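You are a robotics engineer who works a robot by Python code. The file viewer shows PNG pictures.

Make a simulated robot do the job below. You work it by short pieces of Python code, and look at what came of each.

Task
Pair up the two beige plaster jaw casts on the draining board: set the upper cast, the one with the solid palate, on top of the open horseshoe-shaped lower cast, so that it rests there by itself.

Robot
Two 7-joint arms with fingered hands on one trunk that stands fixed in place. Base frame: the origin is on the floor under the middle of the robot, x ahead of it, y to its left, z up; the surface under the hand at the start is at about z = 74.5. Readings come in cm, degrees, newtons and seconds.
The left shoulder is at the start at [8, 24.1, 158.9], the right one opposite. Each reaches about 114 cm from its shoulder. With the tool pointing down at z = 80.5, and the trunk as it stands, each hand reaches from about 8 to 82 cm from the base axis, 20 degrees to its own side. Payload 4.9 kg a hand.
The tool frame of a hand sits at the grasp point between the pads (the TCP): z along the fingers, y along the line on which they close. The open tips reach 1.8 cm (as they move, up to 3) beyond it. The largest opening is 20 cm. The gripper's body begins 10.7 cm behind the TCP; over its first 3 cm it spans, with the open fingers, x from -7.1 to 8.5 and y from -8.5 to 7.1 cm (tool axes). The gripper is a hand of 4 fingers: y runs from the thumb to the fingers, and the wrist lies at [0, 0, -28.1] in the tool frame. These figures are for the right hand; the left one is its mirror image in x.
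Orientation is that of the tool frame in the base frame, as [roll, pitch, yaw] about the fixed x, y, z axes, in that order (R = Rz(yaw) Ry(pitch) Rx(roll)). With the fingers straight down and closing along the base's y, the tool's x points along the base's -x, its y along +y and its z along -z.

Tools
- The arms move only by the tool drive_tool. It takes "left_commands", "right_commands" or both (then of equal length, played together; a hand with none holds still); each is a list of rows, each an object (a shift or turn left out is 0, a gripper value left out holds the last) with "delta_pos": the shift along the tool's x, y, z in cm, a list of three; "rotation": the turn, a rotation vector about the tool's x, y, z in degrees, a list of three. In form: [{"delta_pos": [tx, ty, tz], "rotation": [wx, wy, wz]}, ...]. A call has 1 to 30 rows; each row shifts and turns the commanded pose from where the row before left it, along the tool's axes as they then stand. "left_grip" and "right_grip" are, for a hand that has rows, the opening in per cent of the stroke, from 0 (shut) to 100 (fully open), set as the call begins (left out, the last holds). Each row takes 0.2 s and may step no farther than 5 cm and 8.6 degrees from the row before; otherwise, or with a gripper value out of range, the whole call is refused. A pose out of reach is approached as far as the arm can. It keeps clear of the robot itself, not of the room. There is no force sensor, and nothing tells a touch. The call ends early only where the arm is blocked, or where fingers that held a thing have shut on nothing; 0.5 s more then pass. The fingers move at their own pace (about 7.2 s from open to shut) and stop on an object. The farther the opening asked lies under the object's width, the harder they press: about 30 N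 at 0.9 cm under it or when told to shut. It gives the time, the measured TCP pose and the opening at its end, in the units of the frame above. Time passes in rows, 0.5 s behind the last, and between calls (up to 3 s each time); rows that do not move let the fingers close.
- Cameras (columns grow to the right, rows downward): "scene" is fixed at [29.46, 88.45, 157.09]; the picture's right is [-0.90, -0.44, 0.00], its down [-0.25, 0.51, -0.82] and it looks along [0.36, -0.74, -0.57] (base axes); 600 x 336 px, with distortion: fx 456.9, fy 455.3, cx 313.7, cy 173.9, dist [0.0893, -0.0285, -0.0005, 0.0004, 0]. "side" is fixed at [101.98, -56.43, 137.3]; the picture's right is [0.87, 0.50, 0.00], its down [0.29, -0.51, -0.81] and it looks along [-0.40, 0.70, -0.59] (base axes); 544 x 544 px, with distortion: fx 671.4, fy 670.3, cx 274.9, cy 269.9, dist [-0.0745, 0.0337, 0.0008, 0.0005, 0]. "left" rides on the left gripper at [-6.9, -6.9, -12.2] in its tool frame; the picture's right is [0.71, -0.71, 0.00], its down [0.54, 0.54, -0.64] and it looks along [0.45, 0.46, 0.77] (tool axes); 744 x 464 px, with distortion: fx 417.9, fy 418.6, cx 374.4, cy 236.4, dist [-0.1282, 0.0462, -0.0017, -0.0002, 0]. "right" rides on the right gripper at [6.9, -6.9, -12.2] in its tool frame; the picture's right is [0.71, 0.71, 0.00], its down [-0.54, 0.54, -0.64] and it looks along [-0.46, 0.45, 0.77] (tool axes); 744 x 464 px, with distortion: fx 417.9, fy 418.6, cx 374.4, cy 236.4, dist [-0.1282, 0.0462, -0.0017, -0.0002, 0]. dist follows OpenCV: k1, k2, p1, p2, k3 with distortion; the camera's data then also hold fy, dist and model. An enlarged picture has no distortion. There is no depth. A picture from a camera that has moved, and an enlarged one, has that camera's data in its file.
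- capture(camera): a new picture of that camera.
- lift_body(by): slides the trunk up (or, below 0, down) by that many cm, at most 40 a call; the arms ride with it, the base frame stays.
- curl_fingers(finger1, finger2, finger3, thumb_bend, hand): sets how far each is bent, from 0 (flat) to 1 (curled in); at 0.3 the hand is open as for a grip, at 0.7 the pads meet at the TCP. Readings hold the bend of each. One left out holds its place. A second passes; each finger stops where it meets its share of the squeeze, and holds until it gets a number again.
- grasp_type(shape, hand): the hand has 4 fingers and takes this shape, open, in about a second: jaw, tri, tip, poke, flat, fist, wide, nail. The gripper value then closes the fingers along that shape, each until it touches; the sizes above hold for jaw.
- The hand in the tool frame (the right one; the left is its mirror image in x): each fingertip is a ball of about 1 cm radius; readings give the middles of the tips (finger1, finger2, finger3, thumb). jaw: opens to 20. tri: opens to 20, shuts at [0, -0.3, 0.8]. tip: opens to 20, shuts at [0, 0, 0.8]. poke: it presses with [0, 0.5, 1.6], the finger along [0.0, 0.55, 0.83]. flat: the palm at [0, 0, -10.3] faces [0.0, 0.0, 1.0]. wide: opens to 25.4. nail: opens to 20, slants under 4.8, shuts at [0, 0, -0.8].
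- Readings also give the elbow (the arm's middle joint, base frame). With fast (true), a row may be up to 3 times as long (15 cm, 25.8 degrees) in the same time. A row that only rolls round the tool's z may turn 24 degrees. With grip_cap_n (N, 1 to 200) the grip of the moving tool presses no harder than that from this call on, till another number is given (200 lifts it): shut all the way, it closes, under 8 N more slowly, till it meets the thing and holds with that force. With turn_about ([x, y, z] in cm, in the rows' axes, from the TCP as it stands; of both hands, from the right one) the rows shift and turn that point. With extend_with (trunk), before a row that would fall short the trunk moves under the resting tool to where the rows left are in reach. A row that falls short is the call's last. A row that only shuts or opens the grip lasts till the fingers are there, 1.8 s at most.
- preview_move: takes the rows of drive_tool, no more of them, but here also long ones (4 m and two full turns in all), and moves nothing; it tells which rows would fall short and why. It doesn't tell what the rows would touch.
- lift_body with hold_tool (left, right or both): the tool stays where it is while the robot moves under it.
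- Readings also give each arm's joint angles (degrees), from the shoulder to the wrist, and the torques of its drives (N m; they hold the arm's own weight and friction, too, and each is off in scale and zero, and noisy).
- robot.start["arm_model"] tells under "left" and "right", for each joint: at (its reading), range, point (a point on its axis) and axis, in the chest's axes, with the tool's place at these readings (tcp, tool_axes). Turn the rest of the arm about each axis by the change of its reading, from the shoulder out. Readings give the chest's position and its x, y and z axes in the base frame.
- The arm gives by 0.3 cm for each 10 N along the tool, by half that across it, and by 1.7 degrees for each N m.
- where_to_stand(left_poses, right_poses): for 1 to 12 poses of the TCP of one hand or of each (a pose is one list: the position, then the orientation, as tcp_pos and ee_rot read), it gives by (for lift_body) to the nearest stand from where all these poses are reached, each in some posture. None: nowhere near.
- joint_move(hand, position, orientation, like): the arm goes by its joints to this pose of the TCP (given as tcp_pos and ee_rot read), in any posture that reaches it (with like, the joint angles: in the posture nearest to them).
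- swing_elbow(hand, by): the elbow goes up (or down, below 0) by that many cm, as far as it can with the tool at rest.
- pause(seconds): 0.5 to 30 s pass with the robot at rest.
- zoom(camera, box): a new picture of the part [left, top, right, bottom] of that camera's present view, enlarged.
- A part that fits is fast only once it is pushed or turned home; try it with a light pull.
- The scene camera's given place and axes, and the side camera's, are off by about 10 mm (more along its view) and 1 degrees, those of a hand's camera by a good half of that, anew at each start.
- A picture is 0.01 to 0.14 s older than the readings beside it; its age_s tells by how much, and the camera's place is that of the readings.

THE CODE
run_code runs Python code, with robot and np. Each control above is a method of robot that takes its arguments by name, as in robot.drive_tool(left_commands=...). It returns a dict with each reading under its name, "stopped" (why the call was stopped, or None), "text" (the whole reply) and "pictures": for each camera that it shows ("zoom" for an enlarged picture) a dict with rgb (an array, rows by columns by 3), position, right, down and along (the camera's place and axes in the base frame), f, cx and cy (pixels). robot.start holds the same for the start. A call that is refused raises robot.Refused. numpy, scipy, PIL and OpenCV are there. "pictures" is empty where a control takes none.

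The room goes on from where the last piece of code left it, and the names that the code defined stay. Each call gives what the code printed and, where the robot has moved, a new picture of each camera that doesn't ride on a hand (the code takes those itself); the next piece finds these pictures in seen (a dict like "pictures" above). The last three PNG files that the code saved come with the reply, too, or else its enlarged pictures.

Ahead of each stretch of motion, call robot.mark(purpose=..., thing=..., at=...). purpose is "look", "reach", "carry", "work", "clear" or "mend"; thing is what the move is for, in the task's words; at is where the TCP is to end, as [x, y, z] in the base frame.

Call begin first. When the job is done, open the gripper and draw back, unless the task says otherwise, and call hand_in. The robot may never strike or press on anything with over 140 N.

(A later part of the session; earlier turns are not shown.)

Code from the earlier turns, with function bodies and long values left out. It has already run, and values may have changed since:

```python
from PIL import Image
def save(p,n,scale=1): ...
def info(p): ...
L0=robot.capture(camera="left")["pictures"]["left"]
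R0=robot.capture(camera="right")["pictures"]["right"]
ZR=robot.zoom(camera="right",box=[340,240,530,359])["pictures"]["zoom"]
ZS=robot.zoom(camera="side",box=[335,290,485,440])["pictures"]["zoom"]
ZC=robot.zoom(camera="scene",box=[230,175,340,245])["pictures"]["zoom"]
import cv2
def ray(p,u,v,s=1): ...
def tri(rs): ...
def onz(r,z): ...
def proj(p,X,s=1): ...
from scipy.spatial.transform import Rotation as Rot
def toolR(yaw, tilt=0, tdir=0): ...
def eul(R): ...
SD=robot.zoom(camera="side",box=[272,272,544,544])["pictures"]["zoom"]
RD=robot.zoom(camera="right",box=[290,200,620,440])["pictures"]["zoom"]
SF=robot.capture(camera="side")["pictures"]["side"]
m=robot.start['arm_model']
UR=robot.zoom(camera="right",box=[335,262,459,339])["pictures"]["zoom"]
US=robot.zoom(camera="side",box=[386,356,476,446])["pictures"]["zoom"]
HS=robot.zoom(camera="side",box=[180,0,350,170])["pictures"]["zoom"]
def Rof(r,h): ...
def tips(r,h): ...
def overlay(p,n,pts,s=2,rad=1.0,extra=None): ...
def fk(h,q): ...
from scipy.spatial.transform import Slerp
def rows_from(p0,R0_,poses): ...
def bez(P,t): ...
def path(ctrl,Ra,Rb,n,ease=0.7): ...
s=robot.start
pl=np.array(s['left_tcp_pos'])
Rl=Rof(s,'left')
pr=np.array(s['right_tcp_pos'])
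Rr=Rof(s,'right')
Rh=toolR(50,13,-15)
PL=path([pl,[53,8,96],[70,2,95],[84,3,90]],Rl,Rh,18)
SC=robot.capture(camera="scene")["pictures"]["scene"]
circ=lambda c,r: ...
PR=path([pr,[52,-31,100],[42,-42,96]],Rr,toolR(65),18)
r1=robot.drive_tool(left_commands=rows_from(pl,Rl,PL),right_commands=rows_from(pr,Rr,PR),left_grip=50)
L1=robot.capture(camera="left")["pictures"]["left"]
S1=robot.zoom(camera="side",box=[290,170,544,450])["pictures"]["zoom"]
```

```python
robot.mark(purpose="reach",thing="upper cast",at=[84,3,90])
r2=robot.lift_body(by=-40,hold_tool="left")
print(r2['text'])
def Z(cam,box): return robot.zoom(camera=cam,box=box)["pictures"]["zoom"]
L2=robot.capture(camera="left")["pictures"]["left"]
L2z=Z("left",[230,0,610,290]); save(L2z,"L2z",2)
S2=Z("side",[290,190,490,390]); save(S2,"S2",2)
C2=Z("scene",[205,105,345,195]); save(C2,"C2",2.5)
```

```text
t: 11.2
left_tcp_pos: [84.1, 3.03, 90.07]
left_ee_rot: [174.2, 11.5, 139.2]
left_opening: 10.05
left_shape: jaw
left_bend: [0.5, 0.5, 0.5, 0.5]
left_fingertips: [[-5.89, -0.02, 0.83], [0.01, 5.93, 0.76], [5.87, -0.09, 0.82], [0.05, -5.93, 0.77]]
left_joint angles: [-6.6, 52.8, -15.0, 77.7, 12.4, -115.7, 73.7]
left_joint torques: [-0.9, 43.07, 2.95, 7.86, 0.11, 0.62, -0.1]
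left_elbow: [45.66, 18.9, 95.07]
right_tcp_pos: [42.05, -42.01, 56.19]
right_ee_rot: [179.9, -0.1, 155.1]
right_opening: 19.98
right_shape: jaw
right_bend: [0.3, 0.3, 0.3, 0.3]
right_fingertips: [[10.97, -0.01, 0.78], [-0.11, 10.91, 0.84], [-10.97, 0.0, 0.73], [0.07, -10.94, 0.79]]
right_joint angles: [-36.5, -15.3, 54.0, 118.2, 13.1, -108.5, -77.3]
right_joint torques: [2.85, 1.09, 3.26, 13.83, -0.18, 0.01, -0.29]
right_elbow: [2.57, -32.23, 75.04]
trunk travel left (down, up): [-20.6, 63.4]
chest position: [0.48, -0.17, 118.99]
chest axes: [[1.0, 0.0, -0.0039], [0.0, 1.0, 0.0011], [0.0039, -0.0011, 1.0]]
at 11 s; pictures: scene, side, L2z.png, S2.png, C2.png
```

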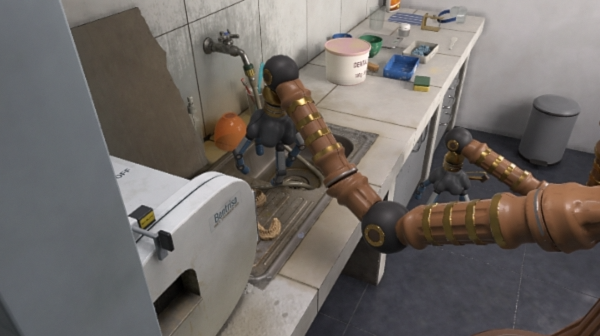

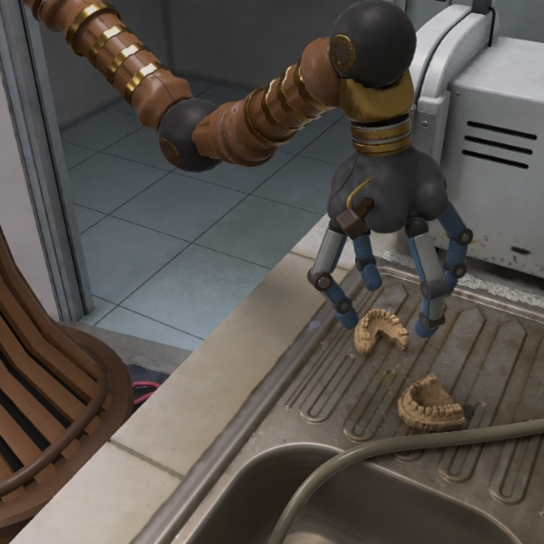

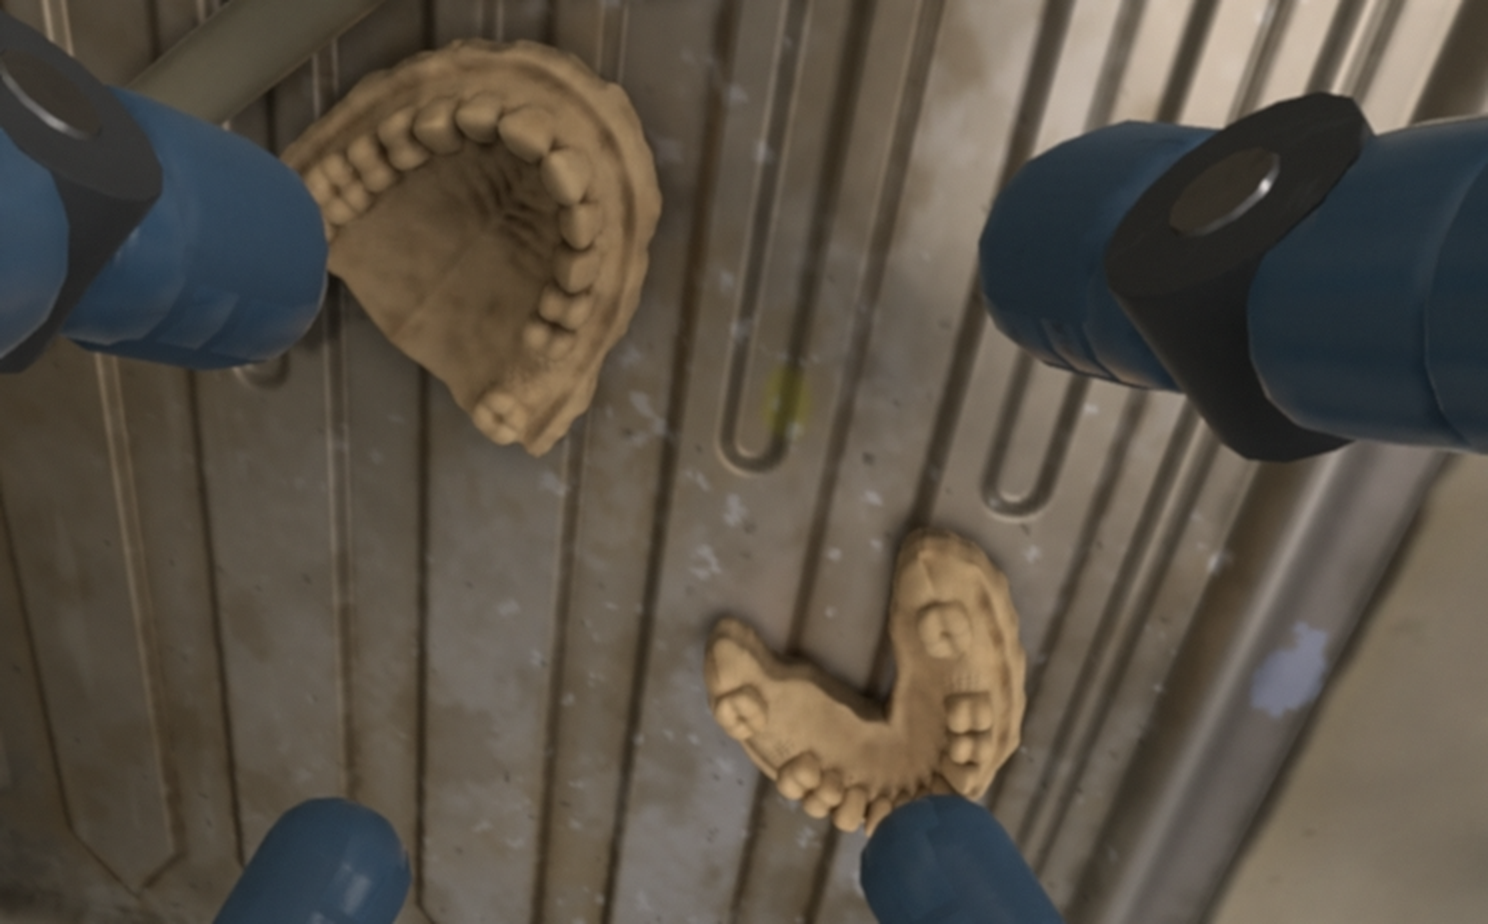

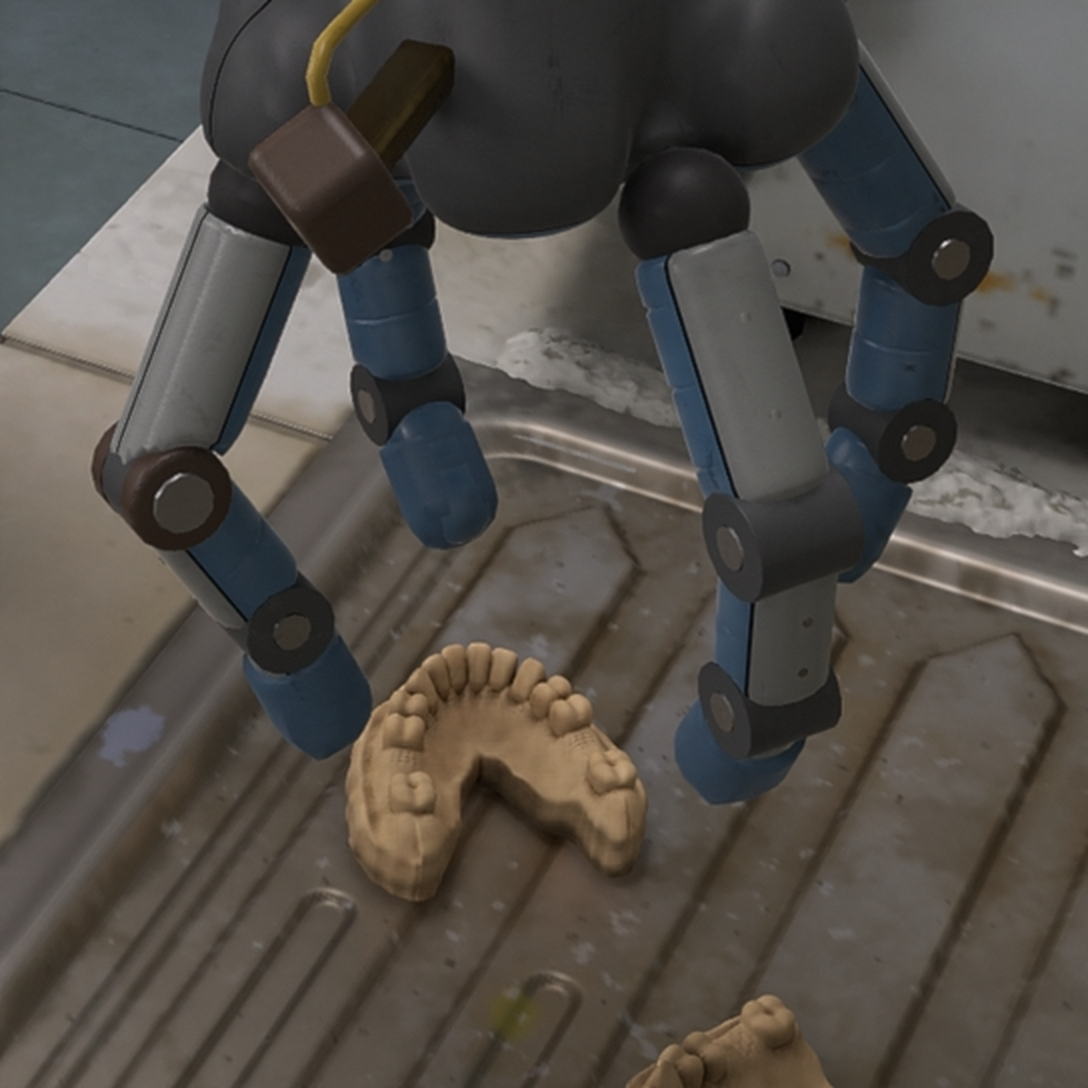

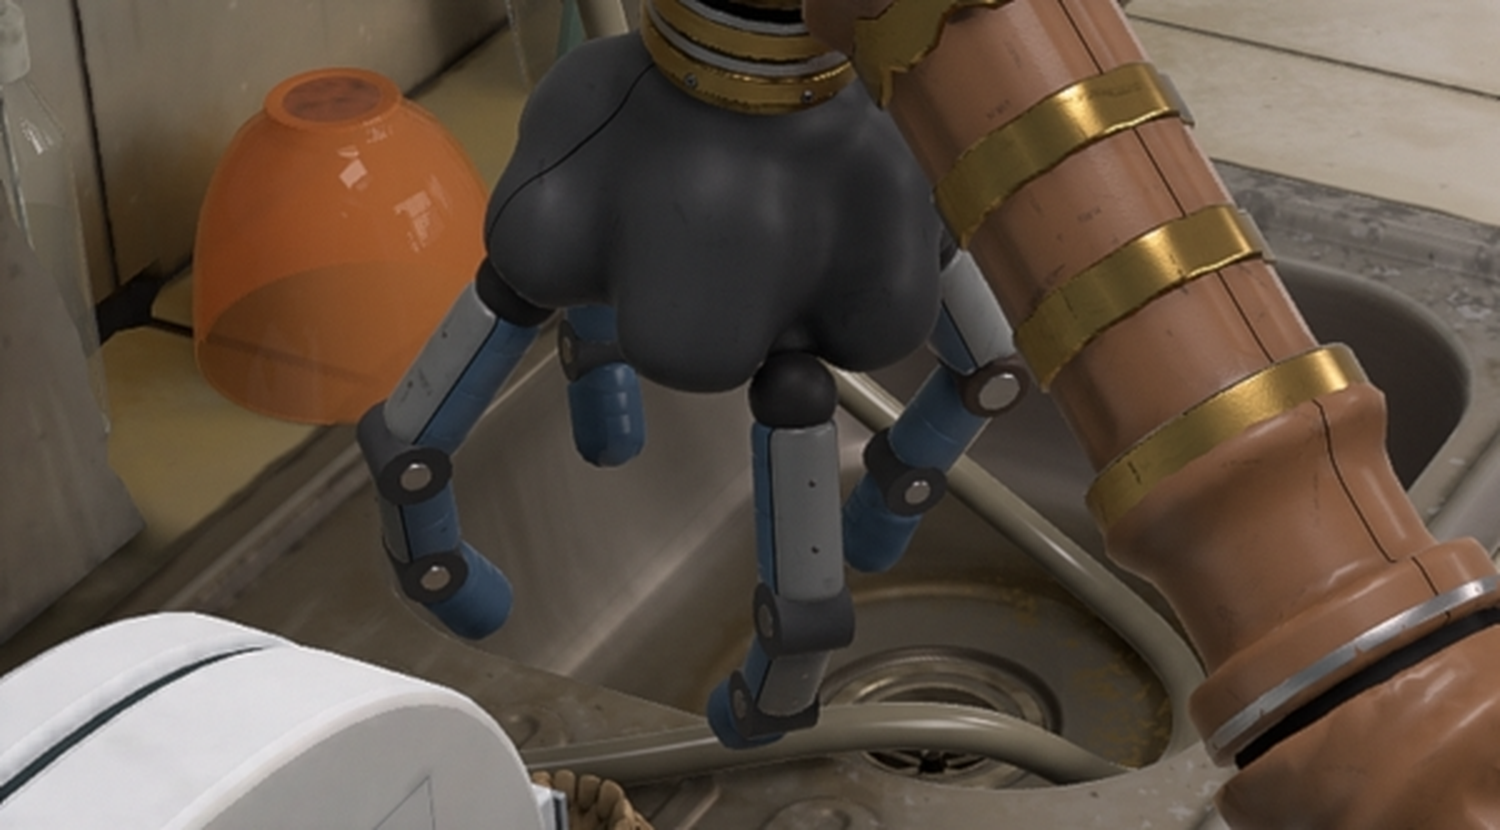

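```python
from scipy.optimize import least_squares
FD={'left':{'1':(-1,0),'2':(0,1),'3':(1,0),'t':(0,-1)},'right':{'1':(1,0),'2':(0,1),'3':(-1,0),'t':(0,-1)}}
FO=[] # (cam,pic,scale,reading,hand,state,finger,feat,uv)
def addF(cam,p,sc,r,h,st,d):
    for k,uv in d.items(): FO.append((cam,p,sc,r,h,(st[k[0]] if isinstance(st,dict) else st),k[0],k[1:],uv))
addF('side',HS,2,s,'left','a',{'3j2':(178,451),'3j3':(146,589),'3tip':(158,668),'tj2':(354,637),'tj3':(322,817),'ttip':(282,918),'1j2':(830,585),'1j3':(876,751),'1tip':(905,840),'2j3':(749,527),'2tip':(720,608)})
addF('side',S2,2,r2,'left','b',{'tj2':(183,502),'tj3':(292,631),'ttip':(322,708),'3j3':(366,408),'3tip':(448,500),'1j2':(729,549),'1j3':(721,712),'1j1':(684,210),'2j2':(951,258),'2j3':(917,442)})
addF('scene',C2,2.5,r2,'left','b',{'2j2':(416,476),'2j3':(435,577),'2tip':(478,603),'1j3':(568,351),'1tip':(607,432),'3j1':(792,393),'3j2':(765,620),'3j3':(739,701),'tj2':(999,391),'tj3':(917,492),'ttip':(875,538)})
addF('left',L1,2,r1,'left','b',{'1j2':(138,88),'1j3':(402,50),'tj3':(1150,112),'2j3':(472,637),'2j2':(385,843),'2tip':(580,548),'3j3':(1082,633),'3j2':(1182,838),'3tip':(975,546)})
addF('left',L0,2,s,'left','a',{'2j3':(395,718),'2j2':(361,881),'2tip':(453,655),'3j3':(1158,715),'3j2':(1205,878),'3tip':(1090,650)})
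addF('right',R0,2,s,'right','a',{'3j3':(405,722),'3j2':(369,877),'3tip':(462,660),'2j3':(1121,722),'2j2':(1160,878),'2tip':(1063,662),'tj2':(110,168)})
addF('side',SF,2,s,'right','a',{'3j2':(293,533),'3j3':(334,629),'3tip':(365,670),'3j1':(213,366),'2j2':(292,353),'2j3':(316,417)})
addF('scene',SC,2.5,s,'right','a',{'3tip':(846,205),'2tip':(900,263),'1tip':(1031,241),'ttip':(967,188)})
addF('scene',SC,2.5,s,'left','a',{'3j2':(996,664),'3j3':(1008,709),'1j2':(755,584),'1j3':(743,616)})
SO=[]
def addS(cam,p,sc,d):
    for k,uv in d.items(): SO.append((cam,p,sc,k,uv))
addS('right',UR,2,{'Ulone':(943,652),'Um2':(513,683),'Um1':(514,631),'Upal':(727,641),'UcornR':(436,648),'Upit':(476,362),'Uinc1':(684,452),'yellow':(1262,252)})
addS('side',US,2,{'Ulone':(549,245),'Um2':(851,603),'Um1':(757,625),'Upal':(776,485),'UcornR':(943,738),'Upit':(470,835),'Uinc1':(318,537)})
addS('right',ZR,2,{'LA':(1099,409),'LB':(1026,586),'Linc':(1298,540),'LP2B':(1140,588),'LP2A':(1210,434)})
addS('side',ZS,2,{'LA':(225,320),'LB':(490,294),'Linc':(297,137),'LP2B':(435,219),'LP2A':(215,240),'yellow':(360,625)})
addS('scene',ZC,2,{'LA':(507,416),'Linc':(414,522),'yellow':(440,375)})
addS('left',L2z,2,{'Ulone':(500,416),'Um1':(335,188),'LA':(944,631),'LB':(738,715),'yellow':(787,402),'blue':(1291,672),'tip4':(143,893),'LP2B':(798,778),'LP2A':(968,716)})
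addS('left',L1,2,{'tip4':(452,563),'tip3':(672,615),'tip2':(791,641),'tip3R':(636,572),'tip3L':(713,588),'tip2R':(757,600),'tip1':(912,666),'dark':(566,799),'orange':(735,828)})
addS('right',RD,2,{'blue':(1000,208),'tip3':(828,573),'tip4':(728,621),'tip3L':(831,540),'tip3R':(768,571),'tip2R':(870,519),'screw1':(1322,780),'screw2':(1211,820),'corner':(1260,438),'tile':(1466,242),'dark':(889,786)})
addS('side',SD,2,{'blue':(167,209),'tip3':(808,138),'tip4':(968,187),'tip3L':(745,155),'tip3R':(845,190),'tip2R':(688,138),'tip2':(655,90),'tip1':(508,43)})
addS('side',SF,2,{'screw1':(776,365),'screw2':(832,379),'corner':(731,506),'tile':(581,503),'tile2':(218,881),'dark':(1041,500),'orange':(925,478)})
addS('right',R0,2,{'tile2':(938,42)})
CAMS=['side','scene','left','right']; F0={'side':671,'scene':457,'left':418,'right':418}
def corr(p,c):
    A=np.stack([p['right'],p['down'],p['along']],1); q=dict(p)
    B=A@Rot.from_rotvec(np.radians(c[3:])).as_matrix()
    q['position']=np.array(p['position'])+A@c[:3]; q['right'],q['down'],q['along']=B.T; return q
def BA(verbose=True,planar=()):
    V={}
    for c in CAMS: V[c]=np.zeros(6)
    init={'j1':[5.5,-10.3],'j2':[9,-4.5],'j3':[9,-.5],'tip':[8,1.]}
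    def fkey(st,ft): return ('j1' if ft=='j1' else st+ft)
    for o in FO: V.setdefault(fkey(o[5],o[7]),np.array(init[o[7]],float))
    V['w']=np.array([1.3,1.2,1.5,1.2]); V['plane']=np.array([74.,0,0])
    for k in set(o[3] for o in SO):
        rs=[ray(o[1],*o[4],o[2]) for o in SO if o[3]==k]
        if len(rs)>1: V['P'+k]=tri(rs)[0]
    keys=list(V); idx=np.cumsum([0]+[len(V[k]) for k in keys]); un=lambda x:{k:x[idx[i]:idx[i+1]] for i,k in enumerate(keys)}
    RR=[Rof(o[3],o[4]) for o in FO]
    def res(x,lab=False):
        v=un(x); out=[];L=[];cache={}
        def cp(c,p):
            if id(p) not in cache: cache[id(p)]=corr(p,v[c])
            return cache[id(p)]
        for (c,p,sc,r,h,st,f,ft,uv),R in zip(FO,RR):
            q=cp(c,p); d=np.array(FD[h][f]+(0,),float); rz=v[fkey(st,ft)]
            X=np.array(r[h+'_tcp_pos'])+R@(d*rz[0]+[0,0,rz[1]])
            if ft in('j2','j3'):
                n=R@np.array([-d[1],d[0],0]); n*=np.sign(n@(p['position']-X)); X=X+n*v['w'][(ft=='j3')+2*(f=='t')]
            dist=np.linalg.norm(X-p['position']); sg=np.hypot(0.15 if ft=='tip' else 0.06,0.4*dist/p['f'])
            out.append((proj(q,X,sc)[0]-uv)/sc/p['f']*dist/sg); L.append((c,h,st,f,ft))
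        for c,p,sc,k,uv in SO:
            if 'P'+k not in v: continue
            X=v['P'+k]; dist=np.linalg.norm(X-p['position']); sg=np.hypot(0.05,0.8*dist/p['f'])
            out.append((proj(cp(c,p),X,sc)[0]-uv)/sc/p['f']*dist/sg); L.append((c,k))
        if lab: return L,out
        for c in CAMS: out.append(v[c]/(np.array([.7,.7,1.2,.7,.7,.7])*(1 if c[0]=='s' else .6)))
        out.append((v['atip']-[11,0.8])/[.15,.07]); out.append((v['plane']-[74,0,0])/[5,.1,.1])
        for k in planar:
            X=v['P'+k]; out.append([(X[2]-v['plane']@[1,X[0]-90,X[1]-3])/0.12])
        return np.concatenate(out)
    sol=least_squares(res,np.concatenate([V[k] for k in keys]),loss='soft_l1',f_scale=1.5,max_nfev=25)
    v=un(sol.x); sd=un(np.sqrt(np.diag(np.linalg.pinv(sol.jac.T@sol.jac))))
    if verbose:
        print('rms',np.sqrt(np.mean(sol.fun**2)))
        for k in sorted(v): print(k,v[k],'+-',sd[k])
        for l,o in zip(*res(sol.x,True)):
            if np.linalg.norm(o)>2.5: print('big',l,o)
    return v
v=BA()
```

```text
rms 4.056833778820213
PLA [78.91  9.02 77.16] +- [0.04 0.06 0.12]
PLB [82.94 12.26 77.12] +- [0.05 0.11 0.15]
PLP2A [77.83 11.03 77.18] +- [0.05 0.1  0.15]
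PLP2B [81.27 13.62 77.31] +- [0.05 0.12 0.16]
PLinc [78.2  14.27 77.59] +- [0.06 0.08 0.12]
PUcornR [94.62  2.36 75.98] +- [0.06 0.1  0.15]
PUinc1 [88.56  0.46 77.52] +- [0.06 0.09 0.15]
PUlone [89.16  5.88 77.11] +- [0.05 0.08 0.14]
PUm1 [92.69  1.81 77.12] +- [0.05 0.07 0.13]
PUm2 [93.43  2.55 77.11] +- [0.06 0.1  0.15]
PUpal [92.08  5.12 75.72] +- [0.06 0.1  0.15]
PUpit [90.82 -0.73 75.47] +- [0.06 0.09 0.15]
Pblue [70.85  9.65 74.97] +- [0.06 0.1  0.16]
Pcorner [70.07 29.58 75.07] +- [0.09 0.33 0.26]
Pdark [93.06 33.03 81.28] +- [0.1  0.29 0.2 ]
Porange [84.57 31.81 81.22] +- [0.09 0.66 0.41]
Pscrew1 [73.3  27.45 89.96] +- [0.08 0.28 0.18]
Pscrew2 [77.57 27.5  89.97] +- [0.09 0.27 0.18]
Ptile [59.12 24.15 74.83] +- [0.09 0.34 0.28]
Ptile2 [ 58.87 -20.37  74.56] +- [0.11 0.13 0.28]
Ptip1 [78.05 24.88 75.03] +- [0.19 0.73 0.61]
Ptip2 [83.85 25.59 74.45] +- [0.09 0.48 0.41]
Ptip2R [85.82 23.46 74.38] +- [0.07 0.2  0.2 ]
Ptip3 [89.79 25.71 74.38] +- [0.07 0.21 0.19]
Ptip3L [87.99 23.38 74.47] +- [0.08 0.22 0.2 ]
Ptip3R [91.77 23.55 74.27] +- [0.07 0.2  0.2 ]
Ptip4 [96.25 17.36 81.84] +- [0.15 0.32 0.33]
Pyellow [83.3   5.54 74.42] +- [0.05 0.06 0.12]
aj2 [ 9.33 -5.78] +- [0.03 0.09]
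aj3 [10.63 -1.81] +- [0.04 0.1 ]
atip [11.08  0.76] +- [0.06 0.07]
bj2 [ 8.66 -5.15] +- [0.04 0.09]
bj3 [ 7.6  -1.06] +- [0.04 0.1 ]
btip [6.12 1.14] +- [0.08 0.13]
j1 [  5.77 -10.65] +- [0.08 0.12]
left [-0.51  0.52  1.23 -0.24 -0.12  0.06] +- [0.06 0.07 0.08 0.15 0.14 0.1 ]
plane [74. -0. -0.] +- [5.  0.1 0.1]
right [-0.47 -0.04 -0.13 -0.21  0.16 -0.13] +- [0.05 0.08 0.09 0.08 0.07 0.11]
scene [-0.4  -0.28 -1.76 -0.33  0.74  0.18] +- [0.22 0.25 0.24 0.13 0.11 0.11]
side [-0.08 -0.8   0.7  -0.33  0.26  0.28] +- [0.09 0.09 0.1  0.05 0.06 0.07]
w [1.15 1.04 1.17 0.79] +- [0.03 0.02 0.05 0.1 ]
big ('side', 'left', 'a', 't', 'j3') [-2.02 -2.06]
big ('side', 'left', 'b', 't', 'j2') [2.71 1.09]
big ('side', 'left', 'b', 't', 'j3') [-11.22   8.8 ]
big ('scene', 'left', 'b', 't', 'j2') [-2.74  0.52]
big ('scene', 'left', 'b', 't', 'j3') [7.06 0.52]
big ('left', 'left', 'b', '1', 'j3') [2.11 3.38]
big ('left', 'left', 'b', 't', 'j3') [ 9.09 -7.5 ]
big ('side', 'right', 'a', '3', 'j1') [0.45 3.25]
big ('scene', 'Linc') [9.12 0.59]
big ('left', 'tip4') [ 2.37 -3.89]
big ('left', 'tip4') [3.13 0.04]
big ('right', 'tip4') [-50.9   42.35]
big ('side', 'tip4') [ 2.09 -9.99]
at 11 s; pictures: none, as the robot has not moved
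```

```python
SO=[o for o in SO if not(o[0]=='left' and o[3]=='tip4') and not(o[0]=='scene' and o[3]=='Linc')]
addS('scene',ZC,2,{'Linc':(438,521)})
FO=[(o[:5]+(o[5]+'T',)+o[6:]) if (o[6]=='t' and o[7]!='tip') else o for o in FO]
v=BA()
def rect(p,z,x0=72,x1=100,y0=-6,y1=20,k=30):
    xs=np.arange(x0,x1,1/k); ys=np.arange(y1,y0,-1/k); X,Y=np.meshgrid(xs,ys)
    Zz=z(X,Y) if callable(z) else np.full_like(X,z)
    uv=proj(p,np.stack([X,Y,Zz],-1).reshape(-1,3)).reshape(X.shape+(2,)).astype(np.float32)
    return cv2.remap(p['rgb'],uv[...,0],uv[...,1],cv2.INTER_CUBIC)
ims=[rect(corr(p,v[c]),74.4) for c,p in(('side',ZS),('right',ZR),('left',L2z),('scene',ZC))]
Image.fromarray(np.vstack([np.hstack(ims[:2]),np.hstack(ims[2:])])).save('rect.png')
```

```text
rms 0.5613906881804146
PLA [78.92  9.06 77.12] +- [0.04 0.06 0.12]
PLB [82.95 12.35 77.03] +- [0.05 0.11 0.15]
PLP2A [77.84 11.11 77.09] +- [0.05 0.1  0.14]
PLP2B [81.28 13.71 77.22] +- [0.05 0.12 0.15]
PLinc [78.16 14.23 77.59] +- [0.05 0.07 0.12]
PUcornR [94.63  2.45 75.89] +- [0.06 0.1  0.14]
PUinc1 [88.56  0.54 77.44] +- [0.05 0.09 0.15]
PUlone [89.17  5.98 77.03] +- [0.05 0.08 0.14]
PUm1 [92.71  1.9  77.03] +- [0.05 0.07 0.13]
PUm2 [93.44  2.64 77.02] +- [0.06 0.1  0.14]
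PUpal [92.08  5.21 75.63] +- [0.06 0.1  0.15]
PUpit [90.83 -0.64 75.39] +- [0.06 0.09 0.15]
Pblue [70.86  9.73 74.88] +- [0.06 0.1  0.15]
Pcorner [70.07 29.66 74.98] +- [0.09 0.33 0.25]
Pdark [93.06 33.15 81.18] +- [0.1  0.29 0.2 ]
Porange [84.56 31.93 81.13] +- [0.09 0.66 0.41]
Pscrew1 [73.29 27.52 89.87] +- [0.08 0.28 0.18]
Pscrew2 [77.57 27.58 89.88] +- [0.08 0.27 0.17]
Ptile [59.12 24.2  74.75] +- [0.09 0.34 0.28]
Ptile2 [ 58.91 -20.32  74.52] +- [0.11 0.14 0.29]
Ptip1 [78.03 25.04 74.89] +- [0.19 0.73 0.61]
Ptip2 [83.84 25.72 74.34] +- [0.09 0.48 0.4 ]
Ptip2R [85.82 23.57 74.28] +- [0.07 0.2  0.19]
Ptip3 [89.79 25.83 74.28] +- [0.07 0.21 0.19]
Ptip3L [87.99 23.48 74.37] +- [0.08 0.21 0.2 ]
Ptip3R [91.78 23.66 74.17] +- [0.07 0.2  0.19]
Ptip4 [95.73 25.71 74.38] +- [0.08 0.22 0.2 ]
Pyellow [83.31  5.59 74.39] +- [0.05 0.06 0.12]
aTj2 [ 9.21 -5.63] +- [0.07 0.11]
aTj3 [10.8  -1.75] +- [0.17 0.14]
aj2 [ 9.35 -5.74] +- [0.04 0.09]
aj3 [10.64 -1.76] +- [0.04 0.09]
atip [11.07  0.79] +- [0.06 0.07]
bTj2 [ 8.82 -5.21] +- [0.05 0.11]
bTj3 [ 6.9  -1.54] +- [0.04 0.12]
bj2 [ 8.61 -5.11] +- [0.04 0.09]
bj3 [ 7.7 -1. ] +- [0.03 0.1 ]
btip [6.11 1.15] +- [0.08 0.12]
j1 [  5.79 -10.64] +- [0.08 0.11]
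left [-0.56  0.52  1.33 -0.29 -0.06 -0.02] +- [0.05 0.07 0.08 0.13 0.12 0.1 ]
plane [74. -0. -0.] +- [5.  0.1 0.1]
right [-0.46 -0.02  0.01 -0.21  0.2  -0.17] +- [0.05 0.08 0.09 0.08 0.07 0.11]
scene [-0.31 -0.33 -1.88 -0.36  0.7   0.22] +- [0.22 0.24 0.23 0.12 0.11 0.1 ]
side [-0.06 -0.79  0.76 -0.34  0.27  0.26] +- [0.09 0.09 0.1  0.05 0.06 0.06]
w [1.12 1.   1.13 1.07] +- [0.03 0.02 0.06 0.08]
big ('side', 'right', 'a', '3', 'j1') [0.19 2.94]
at 11 s; pictures: rect.png
```

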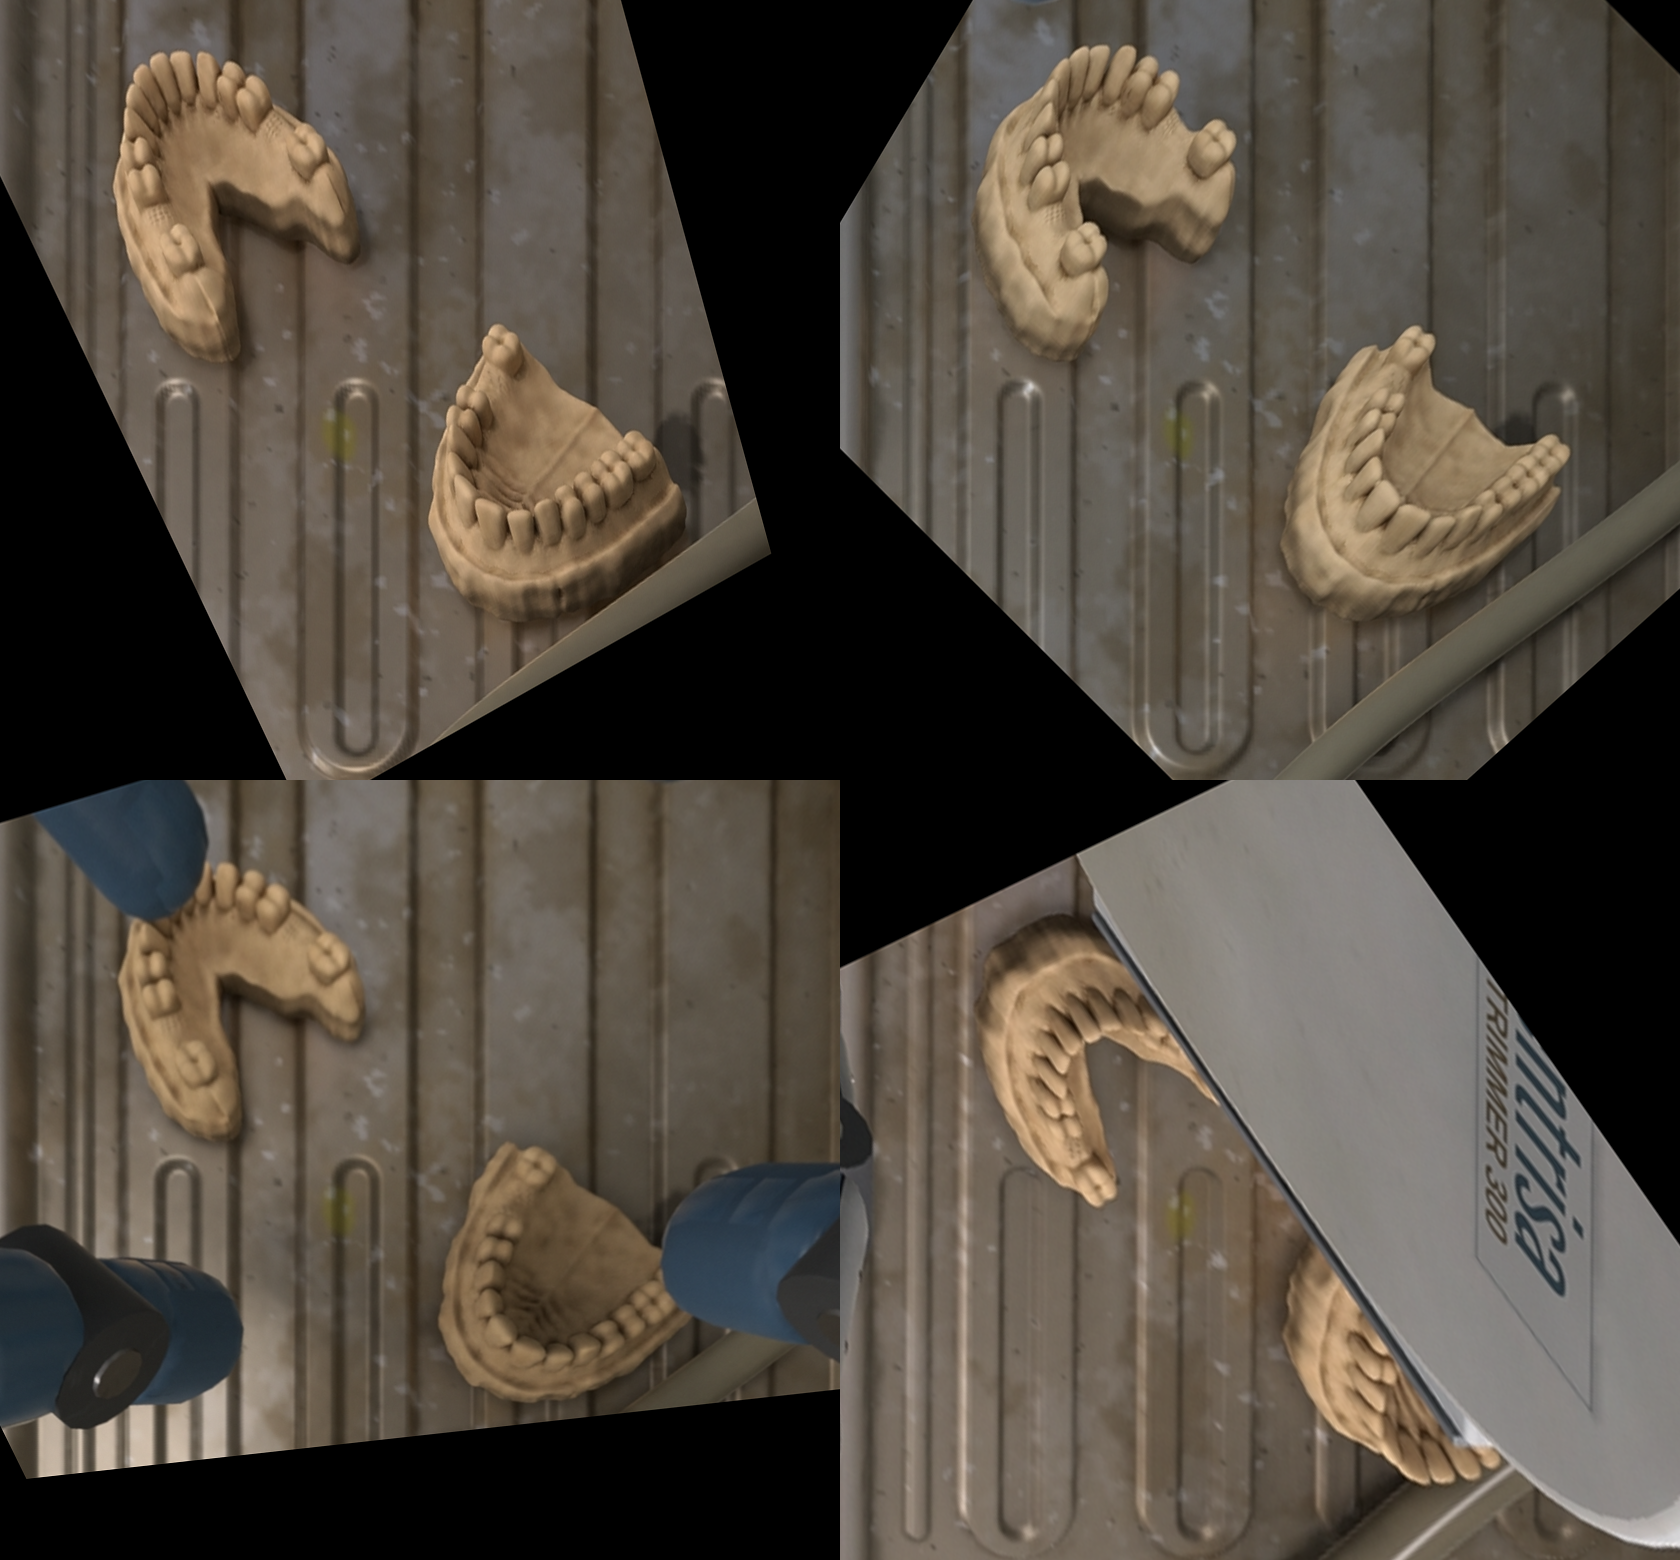

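```python
p2=np.array(r2['left_tcp_pos']);R2=Rof(r2,'left')
G=np.array([89.95,2.58,76.4])
Rz=lambda a:Rot.from_euler('z',a,degrees=True).as_matrix()
def lean(t,td):
    d=np.array([np.cos(np.radians(td)),np.sin(np.radians(td)),0]); return Rot.from_rotvec(np.cross([0,0,-1.],d)*np.radians(t)).as_matrix()
for t in (0,1,1.5,2,3):
    Rg=toolR(52,t,-35); Rp=lean(4.5,128.5)@Rz(-103.5)@Rg
    poses=[(G+[0,0,6],Rg),(G,Rg),(G+[0,0,-.3],Rg),(G+[0,0,5.5],Rg),([79.6,12.4,82],Rp),([79.6,12.4,79.3],Rp),([79.6,12.4,86],Rp)]
    print(t,robot.preview_move(left_commands=rows_from(p2,R2,poses))['text'])
# board height near the finger places by patch agreement
def hp(im):
    g=cv2.cvtColor(im,cv2.COLOR_RGB2GRAY).astype(np.float32); b=im[...,2].astype(np.float32); return cv2.GaussianBlur(b,(0,0),1.5)-cv2.GaussianBlur(b,(0,0),8)
for (x,y) in [(85.7,-1.5),(86,0.5),(85.6,6),(84.3,8.5),(87.7,8.5),(94.5,7.5),(81.5,8.5),(83.3,5.5)]:
    sc=[]
    for z in np.arange(73.8,75.1,0.05):
        I=[hp(rect(corr(p,v[c]),z,x-1,x+1,y-1,y+1)) for c,p in(('side',ZS),('right',ZR),('left',L2z))]
        I=[a-a.mean(0,keepdims=True) for a in I]
        C=np.corrcoef([a.ravel() for a in I]); sc.append((C[0,1]+C[1,2]+C[0,2],z))
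    print(x,y,np.round(max(sc),2))
```

```text
0 every row is in reach
left fingertips at the last pose, as now bent (base frame): [[74.9, 8.8, 85.0], [83.2, 7.8, 84.5], [84.1, 16.1, 85.0], [75.8, 17.0, 85.5]]
1 every row is in reach
left fingertips at the last pose, as now bent (base frame): [[74.9, 8.7, 85.1], [83.2, 7.8, 84.6], [84.1, 16.1, 84.9], [75.8, 17.0, 85.4]]
1.5 every row is in reach
left fingertips at the last pose, as now bent (base frame): [[74.9, 8.7, 85.2], [83.2, 7.8, 84.6], [84.1, 16.1, 84.8], [75.8, 17.0, 85.4]]
2 every row is in reach
left fingertips at the last pose, as now bent (base frame): [[74.9, 8.7, 85.2], [83.2, 7.8, 84.6], [84.1, 16.1, 84.8], [75.8, 17.0, 85.4]]
3 every row is in reach
left fingertips at the last pose, as now bent (base frame): [[74.9, 8.7, 85.3], [83.1, 7.8, 84.6], [84.0, 16.1, 84.7], [75.8, 17.0, 85.4]]
85.7 -1.5 [ 0.75 74.25]
86 0.5 [ 2.02 74.35]
85.6 6 [ 1.99 74.2 ]
84.3 8.5 [ 2.56 74.45]
87.7 8.5 [ 1.04 74.3 ]
94.5 7.5 [ 2.43 74.35]
81.5 8.5 [ 2.45 74.15]
83.3 5.5 [ 2.42 74.35]
at 11 s; pictures: scene, side
```

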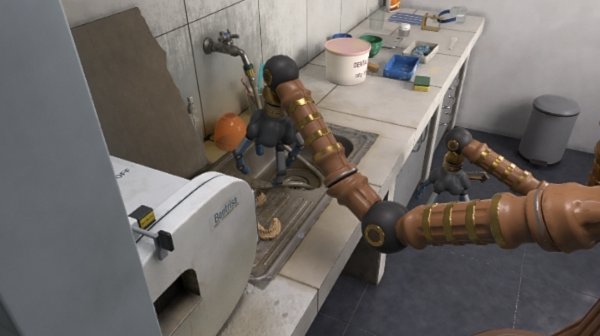

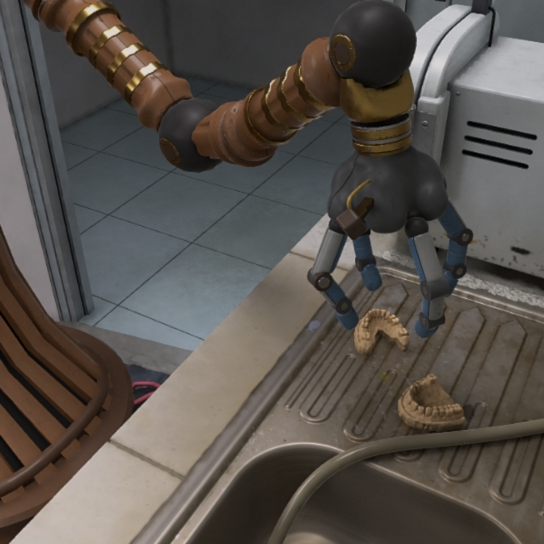

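```python
Rg=toolR(52,1,-35)
robot.mark(purpose="reach",thing="upper cast",at=(G+[0,0,1.2]).tolist())
rc=robot.curl_fingers(finger1=0.33,hand="left")
print(rc['left_bend'],rc['left_fingertips'],rc['left_tcp_pos'])
pa=np.array(rc['left_tcp_pos']);Ra=Rof(rc,'left')
n=12
PL=path([pa,[89.5,2.6,87],G+[0,0,7],G+[0,0,1.2]],Ra,Rg,n)
sl=Slerp([0,1],Rot.from_matrix([Ra,Rg]))
sm=lambda u:3*u*u-2*u**3
PL=[(p,sl(sm(min(1,(i+1)/9))).as_matrix()) for i,(p,_) in enumerate(PL)]
rows=rows_from(pa,Ra,PL)
pv=robot.preview_move(left_commands=rows)['text'];print(pv)
if pv.startswith('every') and rc['left_fingertips'][0][0]<-9:
    r3=robot.drive_tool(left_commands=rows,grip_cap_n=14)
    print(r3['text'])
    L3=robot.capture(camera="left")["pictures"]["left"]; overlay(corr(L3,v['left']),"L3",tips(r3,'left'),extra=[np.array([v[k] for k in('PUlone','PUpal','PUm2','PUm1','PUinc1')]),np.array([v[k] for k in('PLA','PLB','PLP2B','PLinc','PLP2A')])])
    S3=Z("side",[360,320,520,480]); overlay(corr(S3,v['side']),"S3",tips(r3,'left'))
    C3=Z("scene",[230,170,320,220]); overlay(corr(C3,v['scene']),"C3",tips(r3,'left'))
```

```text
[0.36, 0.5, 0.5, 0.5] [[-9.59, 0.01, 0.91], [0.01, 5.93, 0.76], [5.87, -0.09, 0.82], [0.05, -5.93, 0.77]] [84.09, 3.0, 90.04]
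every row is in reach
left fingertips at the last pose, as now bent (base frame): [[97.6, -3.3, 76.8], [93.6, 7.3, 76.7], [85.3, 6.2, 76.5], [86.4, -2.0, 76.6]]
t: 15.2
left_tcp_pos: [90.0, 2.72, 77.56]
left_ee_rot: [179.7, 1.1, 142.2]
left_opening: 10.31
left_shape: fingers
left_bend: [0.33, 0.5, 0.5, 0.5]
left_fingertips: [[-10.19, -0.06, 0.84], [0.01, 5.93, 0.76], [5.87, -0.09, 0.82], [0.05, -5.93, 0.77]]
left_joint angles: [-10.9, 65.5, -13.4, 33.7, 12.3, -96.9, 70.5]
left_joint torques: [-0.62, 48.76, 0.97, 9.42, 0.08, 0.3, -0.13]
left_elbow: [49.13, 15.0, 103.53]
right_tcp_pos: [41.95, -41.83, 56.06]
right_ee_rot: [179.9, -0.1, 155.1]
right_opening: 19.98
right_shape: jaw
right_bend: [0.3, 0.3, 0.3, 0.3]
right_fingertips: [[10.97, -0.01, 0.78], [-0.11, 10.91, 0.84], [-10.97, 0.0, 0.73], [0.07, -10.94, 0.79]]
right_joint angles: [-36.5, -15.3, 53.9, 118.1, 13.1, -108.4, -77.3]
right_joint torques: [2.38, 1.17, 3.4, 13.31, -0.11, -0.15, -0.31]
right_elbow: [2.57, -32.23, 75.04]
left joints allow a turn about the tool's z of: [250.0, -110.0]
trunk travel left (down, up): [-20.6, 63.4]
chest position: [0.51, -0.2, 119.0]
chest axes: [[1.0, 0.0, -0.0041], [0.0, 1.0, 0.0013], [0.0041, -0.0013, 1.0]]
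at 15 s; pictures: scene, side, L3.png, S3.png, C3.png
```

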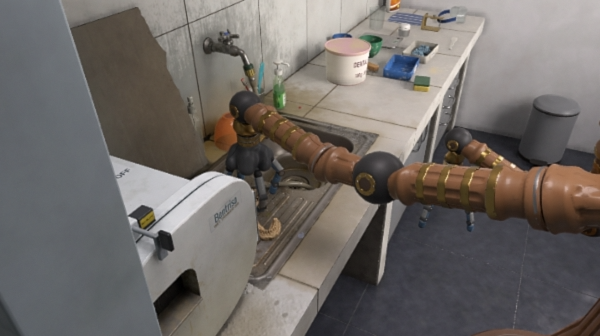

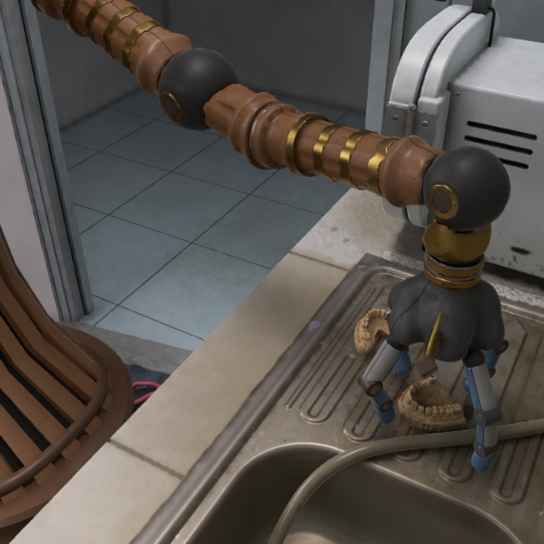

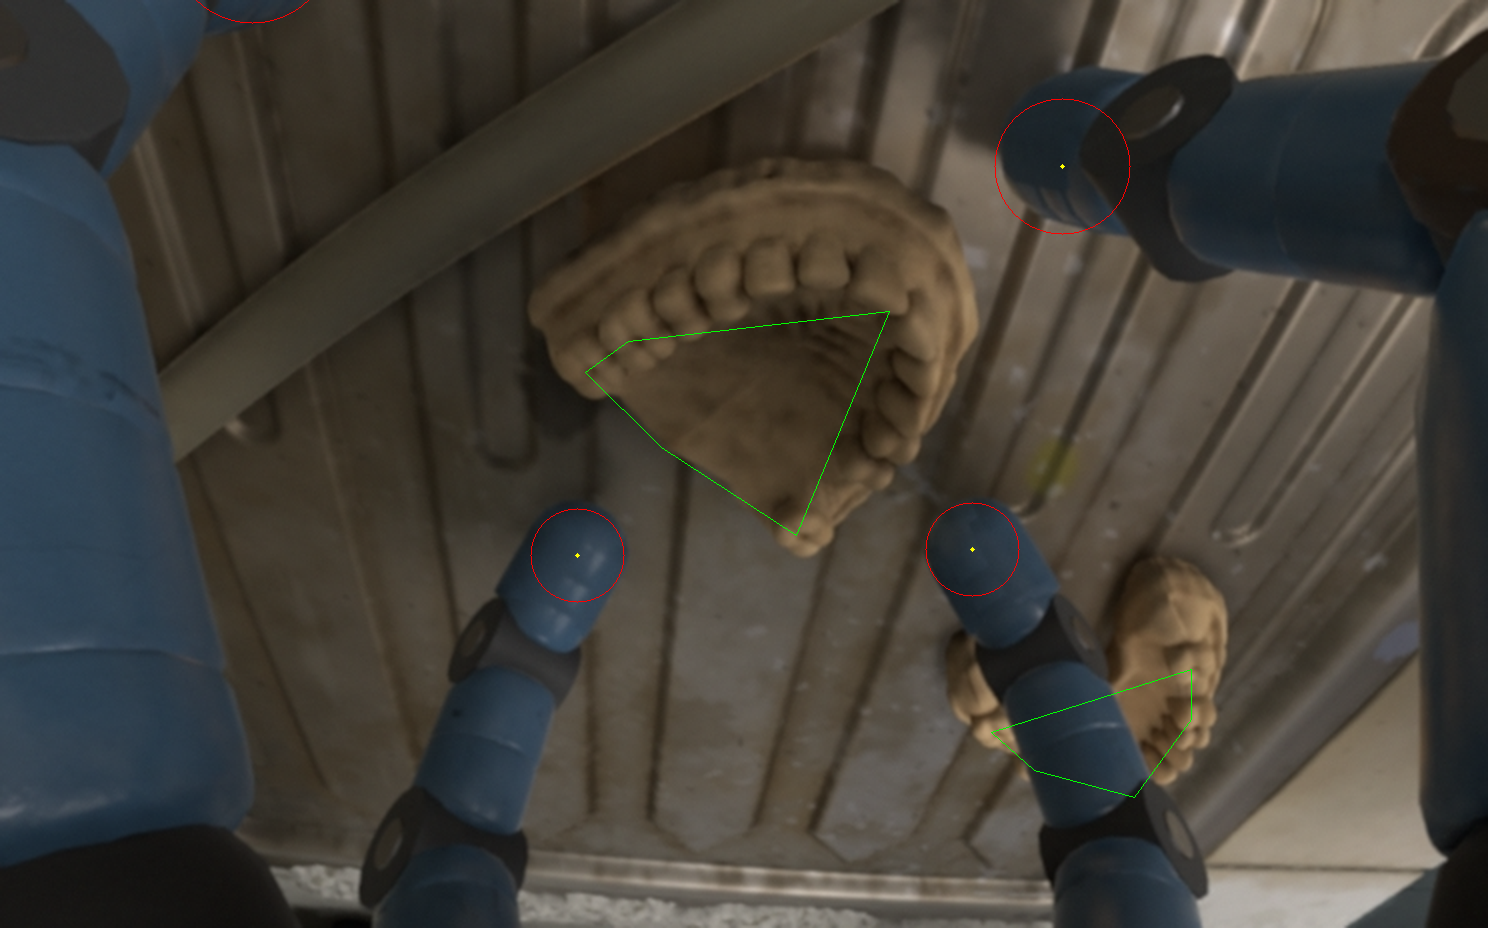

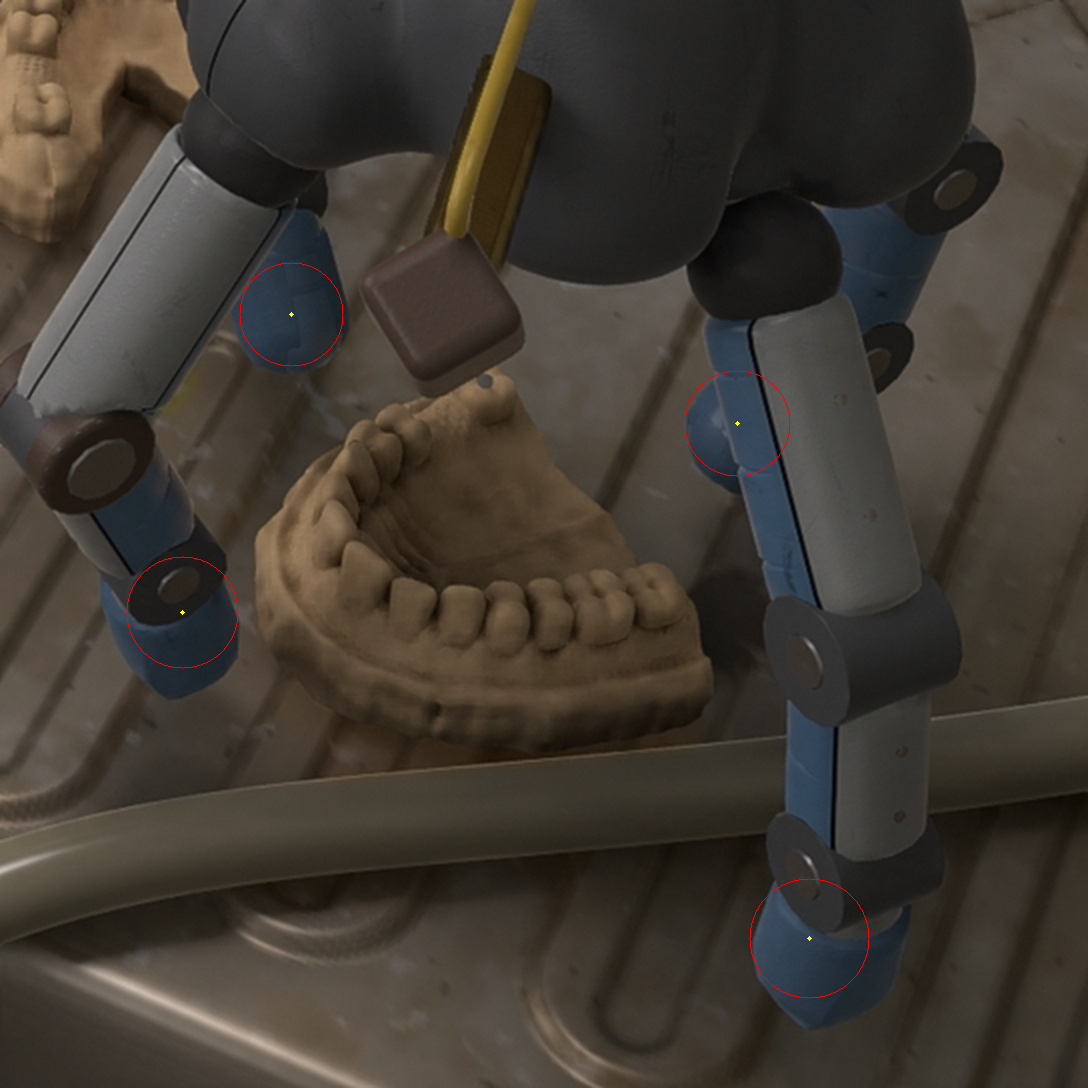

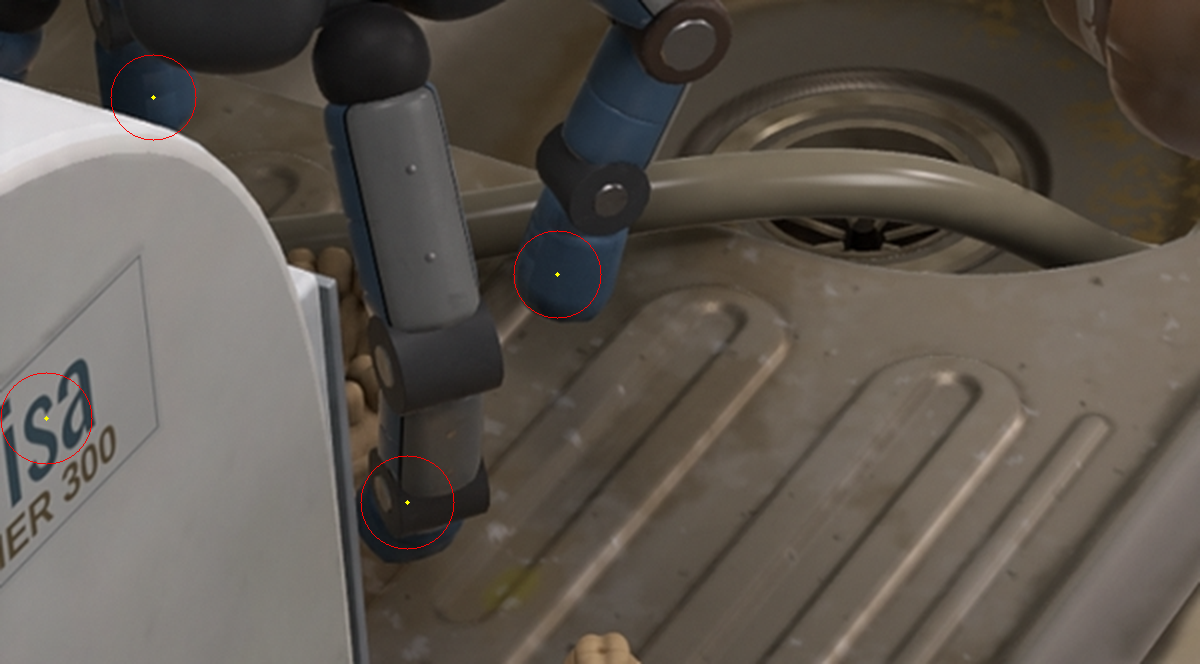

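```python
addF('side',S3,2,r3,'left',{'t':'bT','2':'b','1':'c'},{'tj2':(102,468),'tj3':(178,583),'2j2':(955,189),'1j1':(765,260),'1j2':(803,660),'1j3':(803,871)})
addF('scene',C3,2,r3,'left',{'t':'bT','3':'b'},{'tj2':(687,42),'tj3':(611,199),'3j2':(384,367),'3j3':(382,493),'3j1':(371,58)})
addS('left',L3,2,{'Ulone':(804,537),'Um2':(590,374),'yellow':(1053,466),'blue':(1400,641),'tip3':(850,862),'tip4':(700,851),'tip3R':(812,831),'tip2R':(964,837),'LB':(996,732)})
v=BA(False)
for k in v:
    if k[0]=='P' and k[1] in 'ULy' or k in CAMS: print(k,v[k])
a=rect(corr(L3,v['left']),75.5,82,98,-5,11,50); b=rect(corr(L2z,v['left']),75.5,82,98,-5,11,50)
T=tips(r3,'left')
px=lambda X:(int((X[0]-82)*50),int((11-X[1])*50))
for im in (a,b):
    cv2.line(im,px(T[1]),px(T[3]),(255,0,0),1); cv2.line(im,px(T[0]),px(T[2]),(255,0,0),1); cv2.circle(im,px(r3['left_tcp_pos']),170,(0,255,0),1)
Image.fromarray(np.clip(np.hstack([a,b])*1.4,0,255).astype(np.uint8)).save('top.png')
```

```text
side [-0.09 -0.89  0.9  -0.28  0.28  0.26]
scene [-0.38 -0.64 -1.97 -0.45  0.74  0.22]
left [-0.57  0.67  1.22 -0.19 -0.05  0.17]
right [-0.44  0.09 -0.12 -0.23  0.22 -0.06]
PLA [78.88  9.09 77.33]
PLP2B [81.23 13.62 77.54]
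PUcornR [94.52  2.39 76.2 ]
PLP2A [77.81 11.06 77.39]
PUm1 [92.61  1.86 77.32]
PLB [82.9  12.27 77.32]
PUpal [91.99  5.14 75.95]
PUpit [90.74 -0.68 75.69]
Pyellow [83.24  5.58 74.62]
PLinc [78.12 14.26 77.81]
PUm2 [93.33  2.58 77.33]
PUlone [89.07  5.9  77.35]
PUinc1 [88.48  0.49 77.74]
at 15 s; pictures: top.png
```

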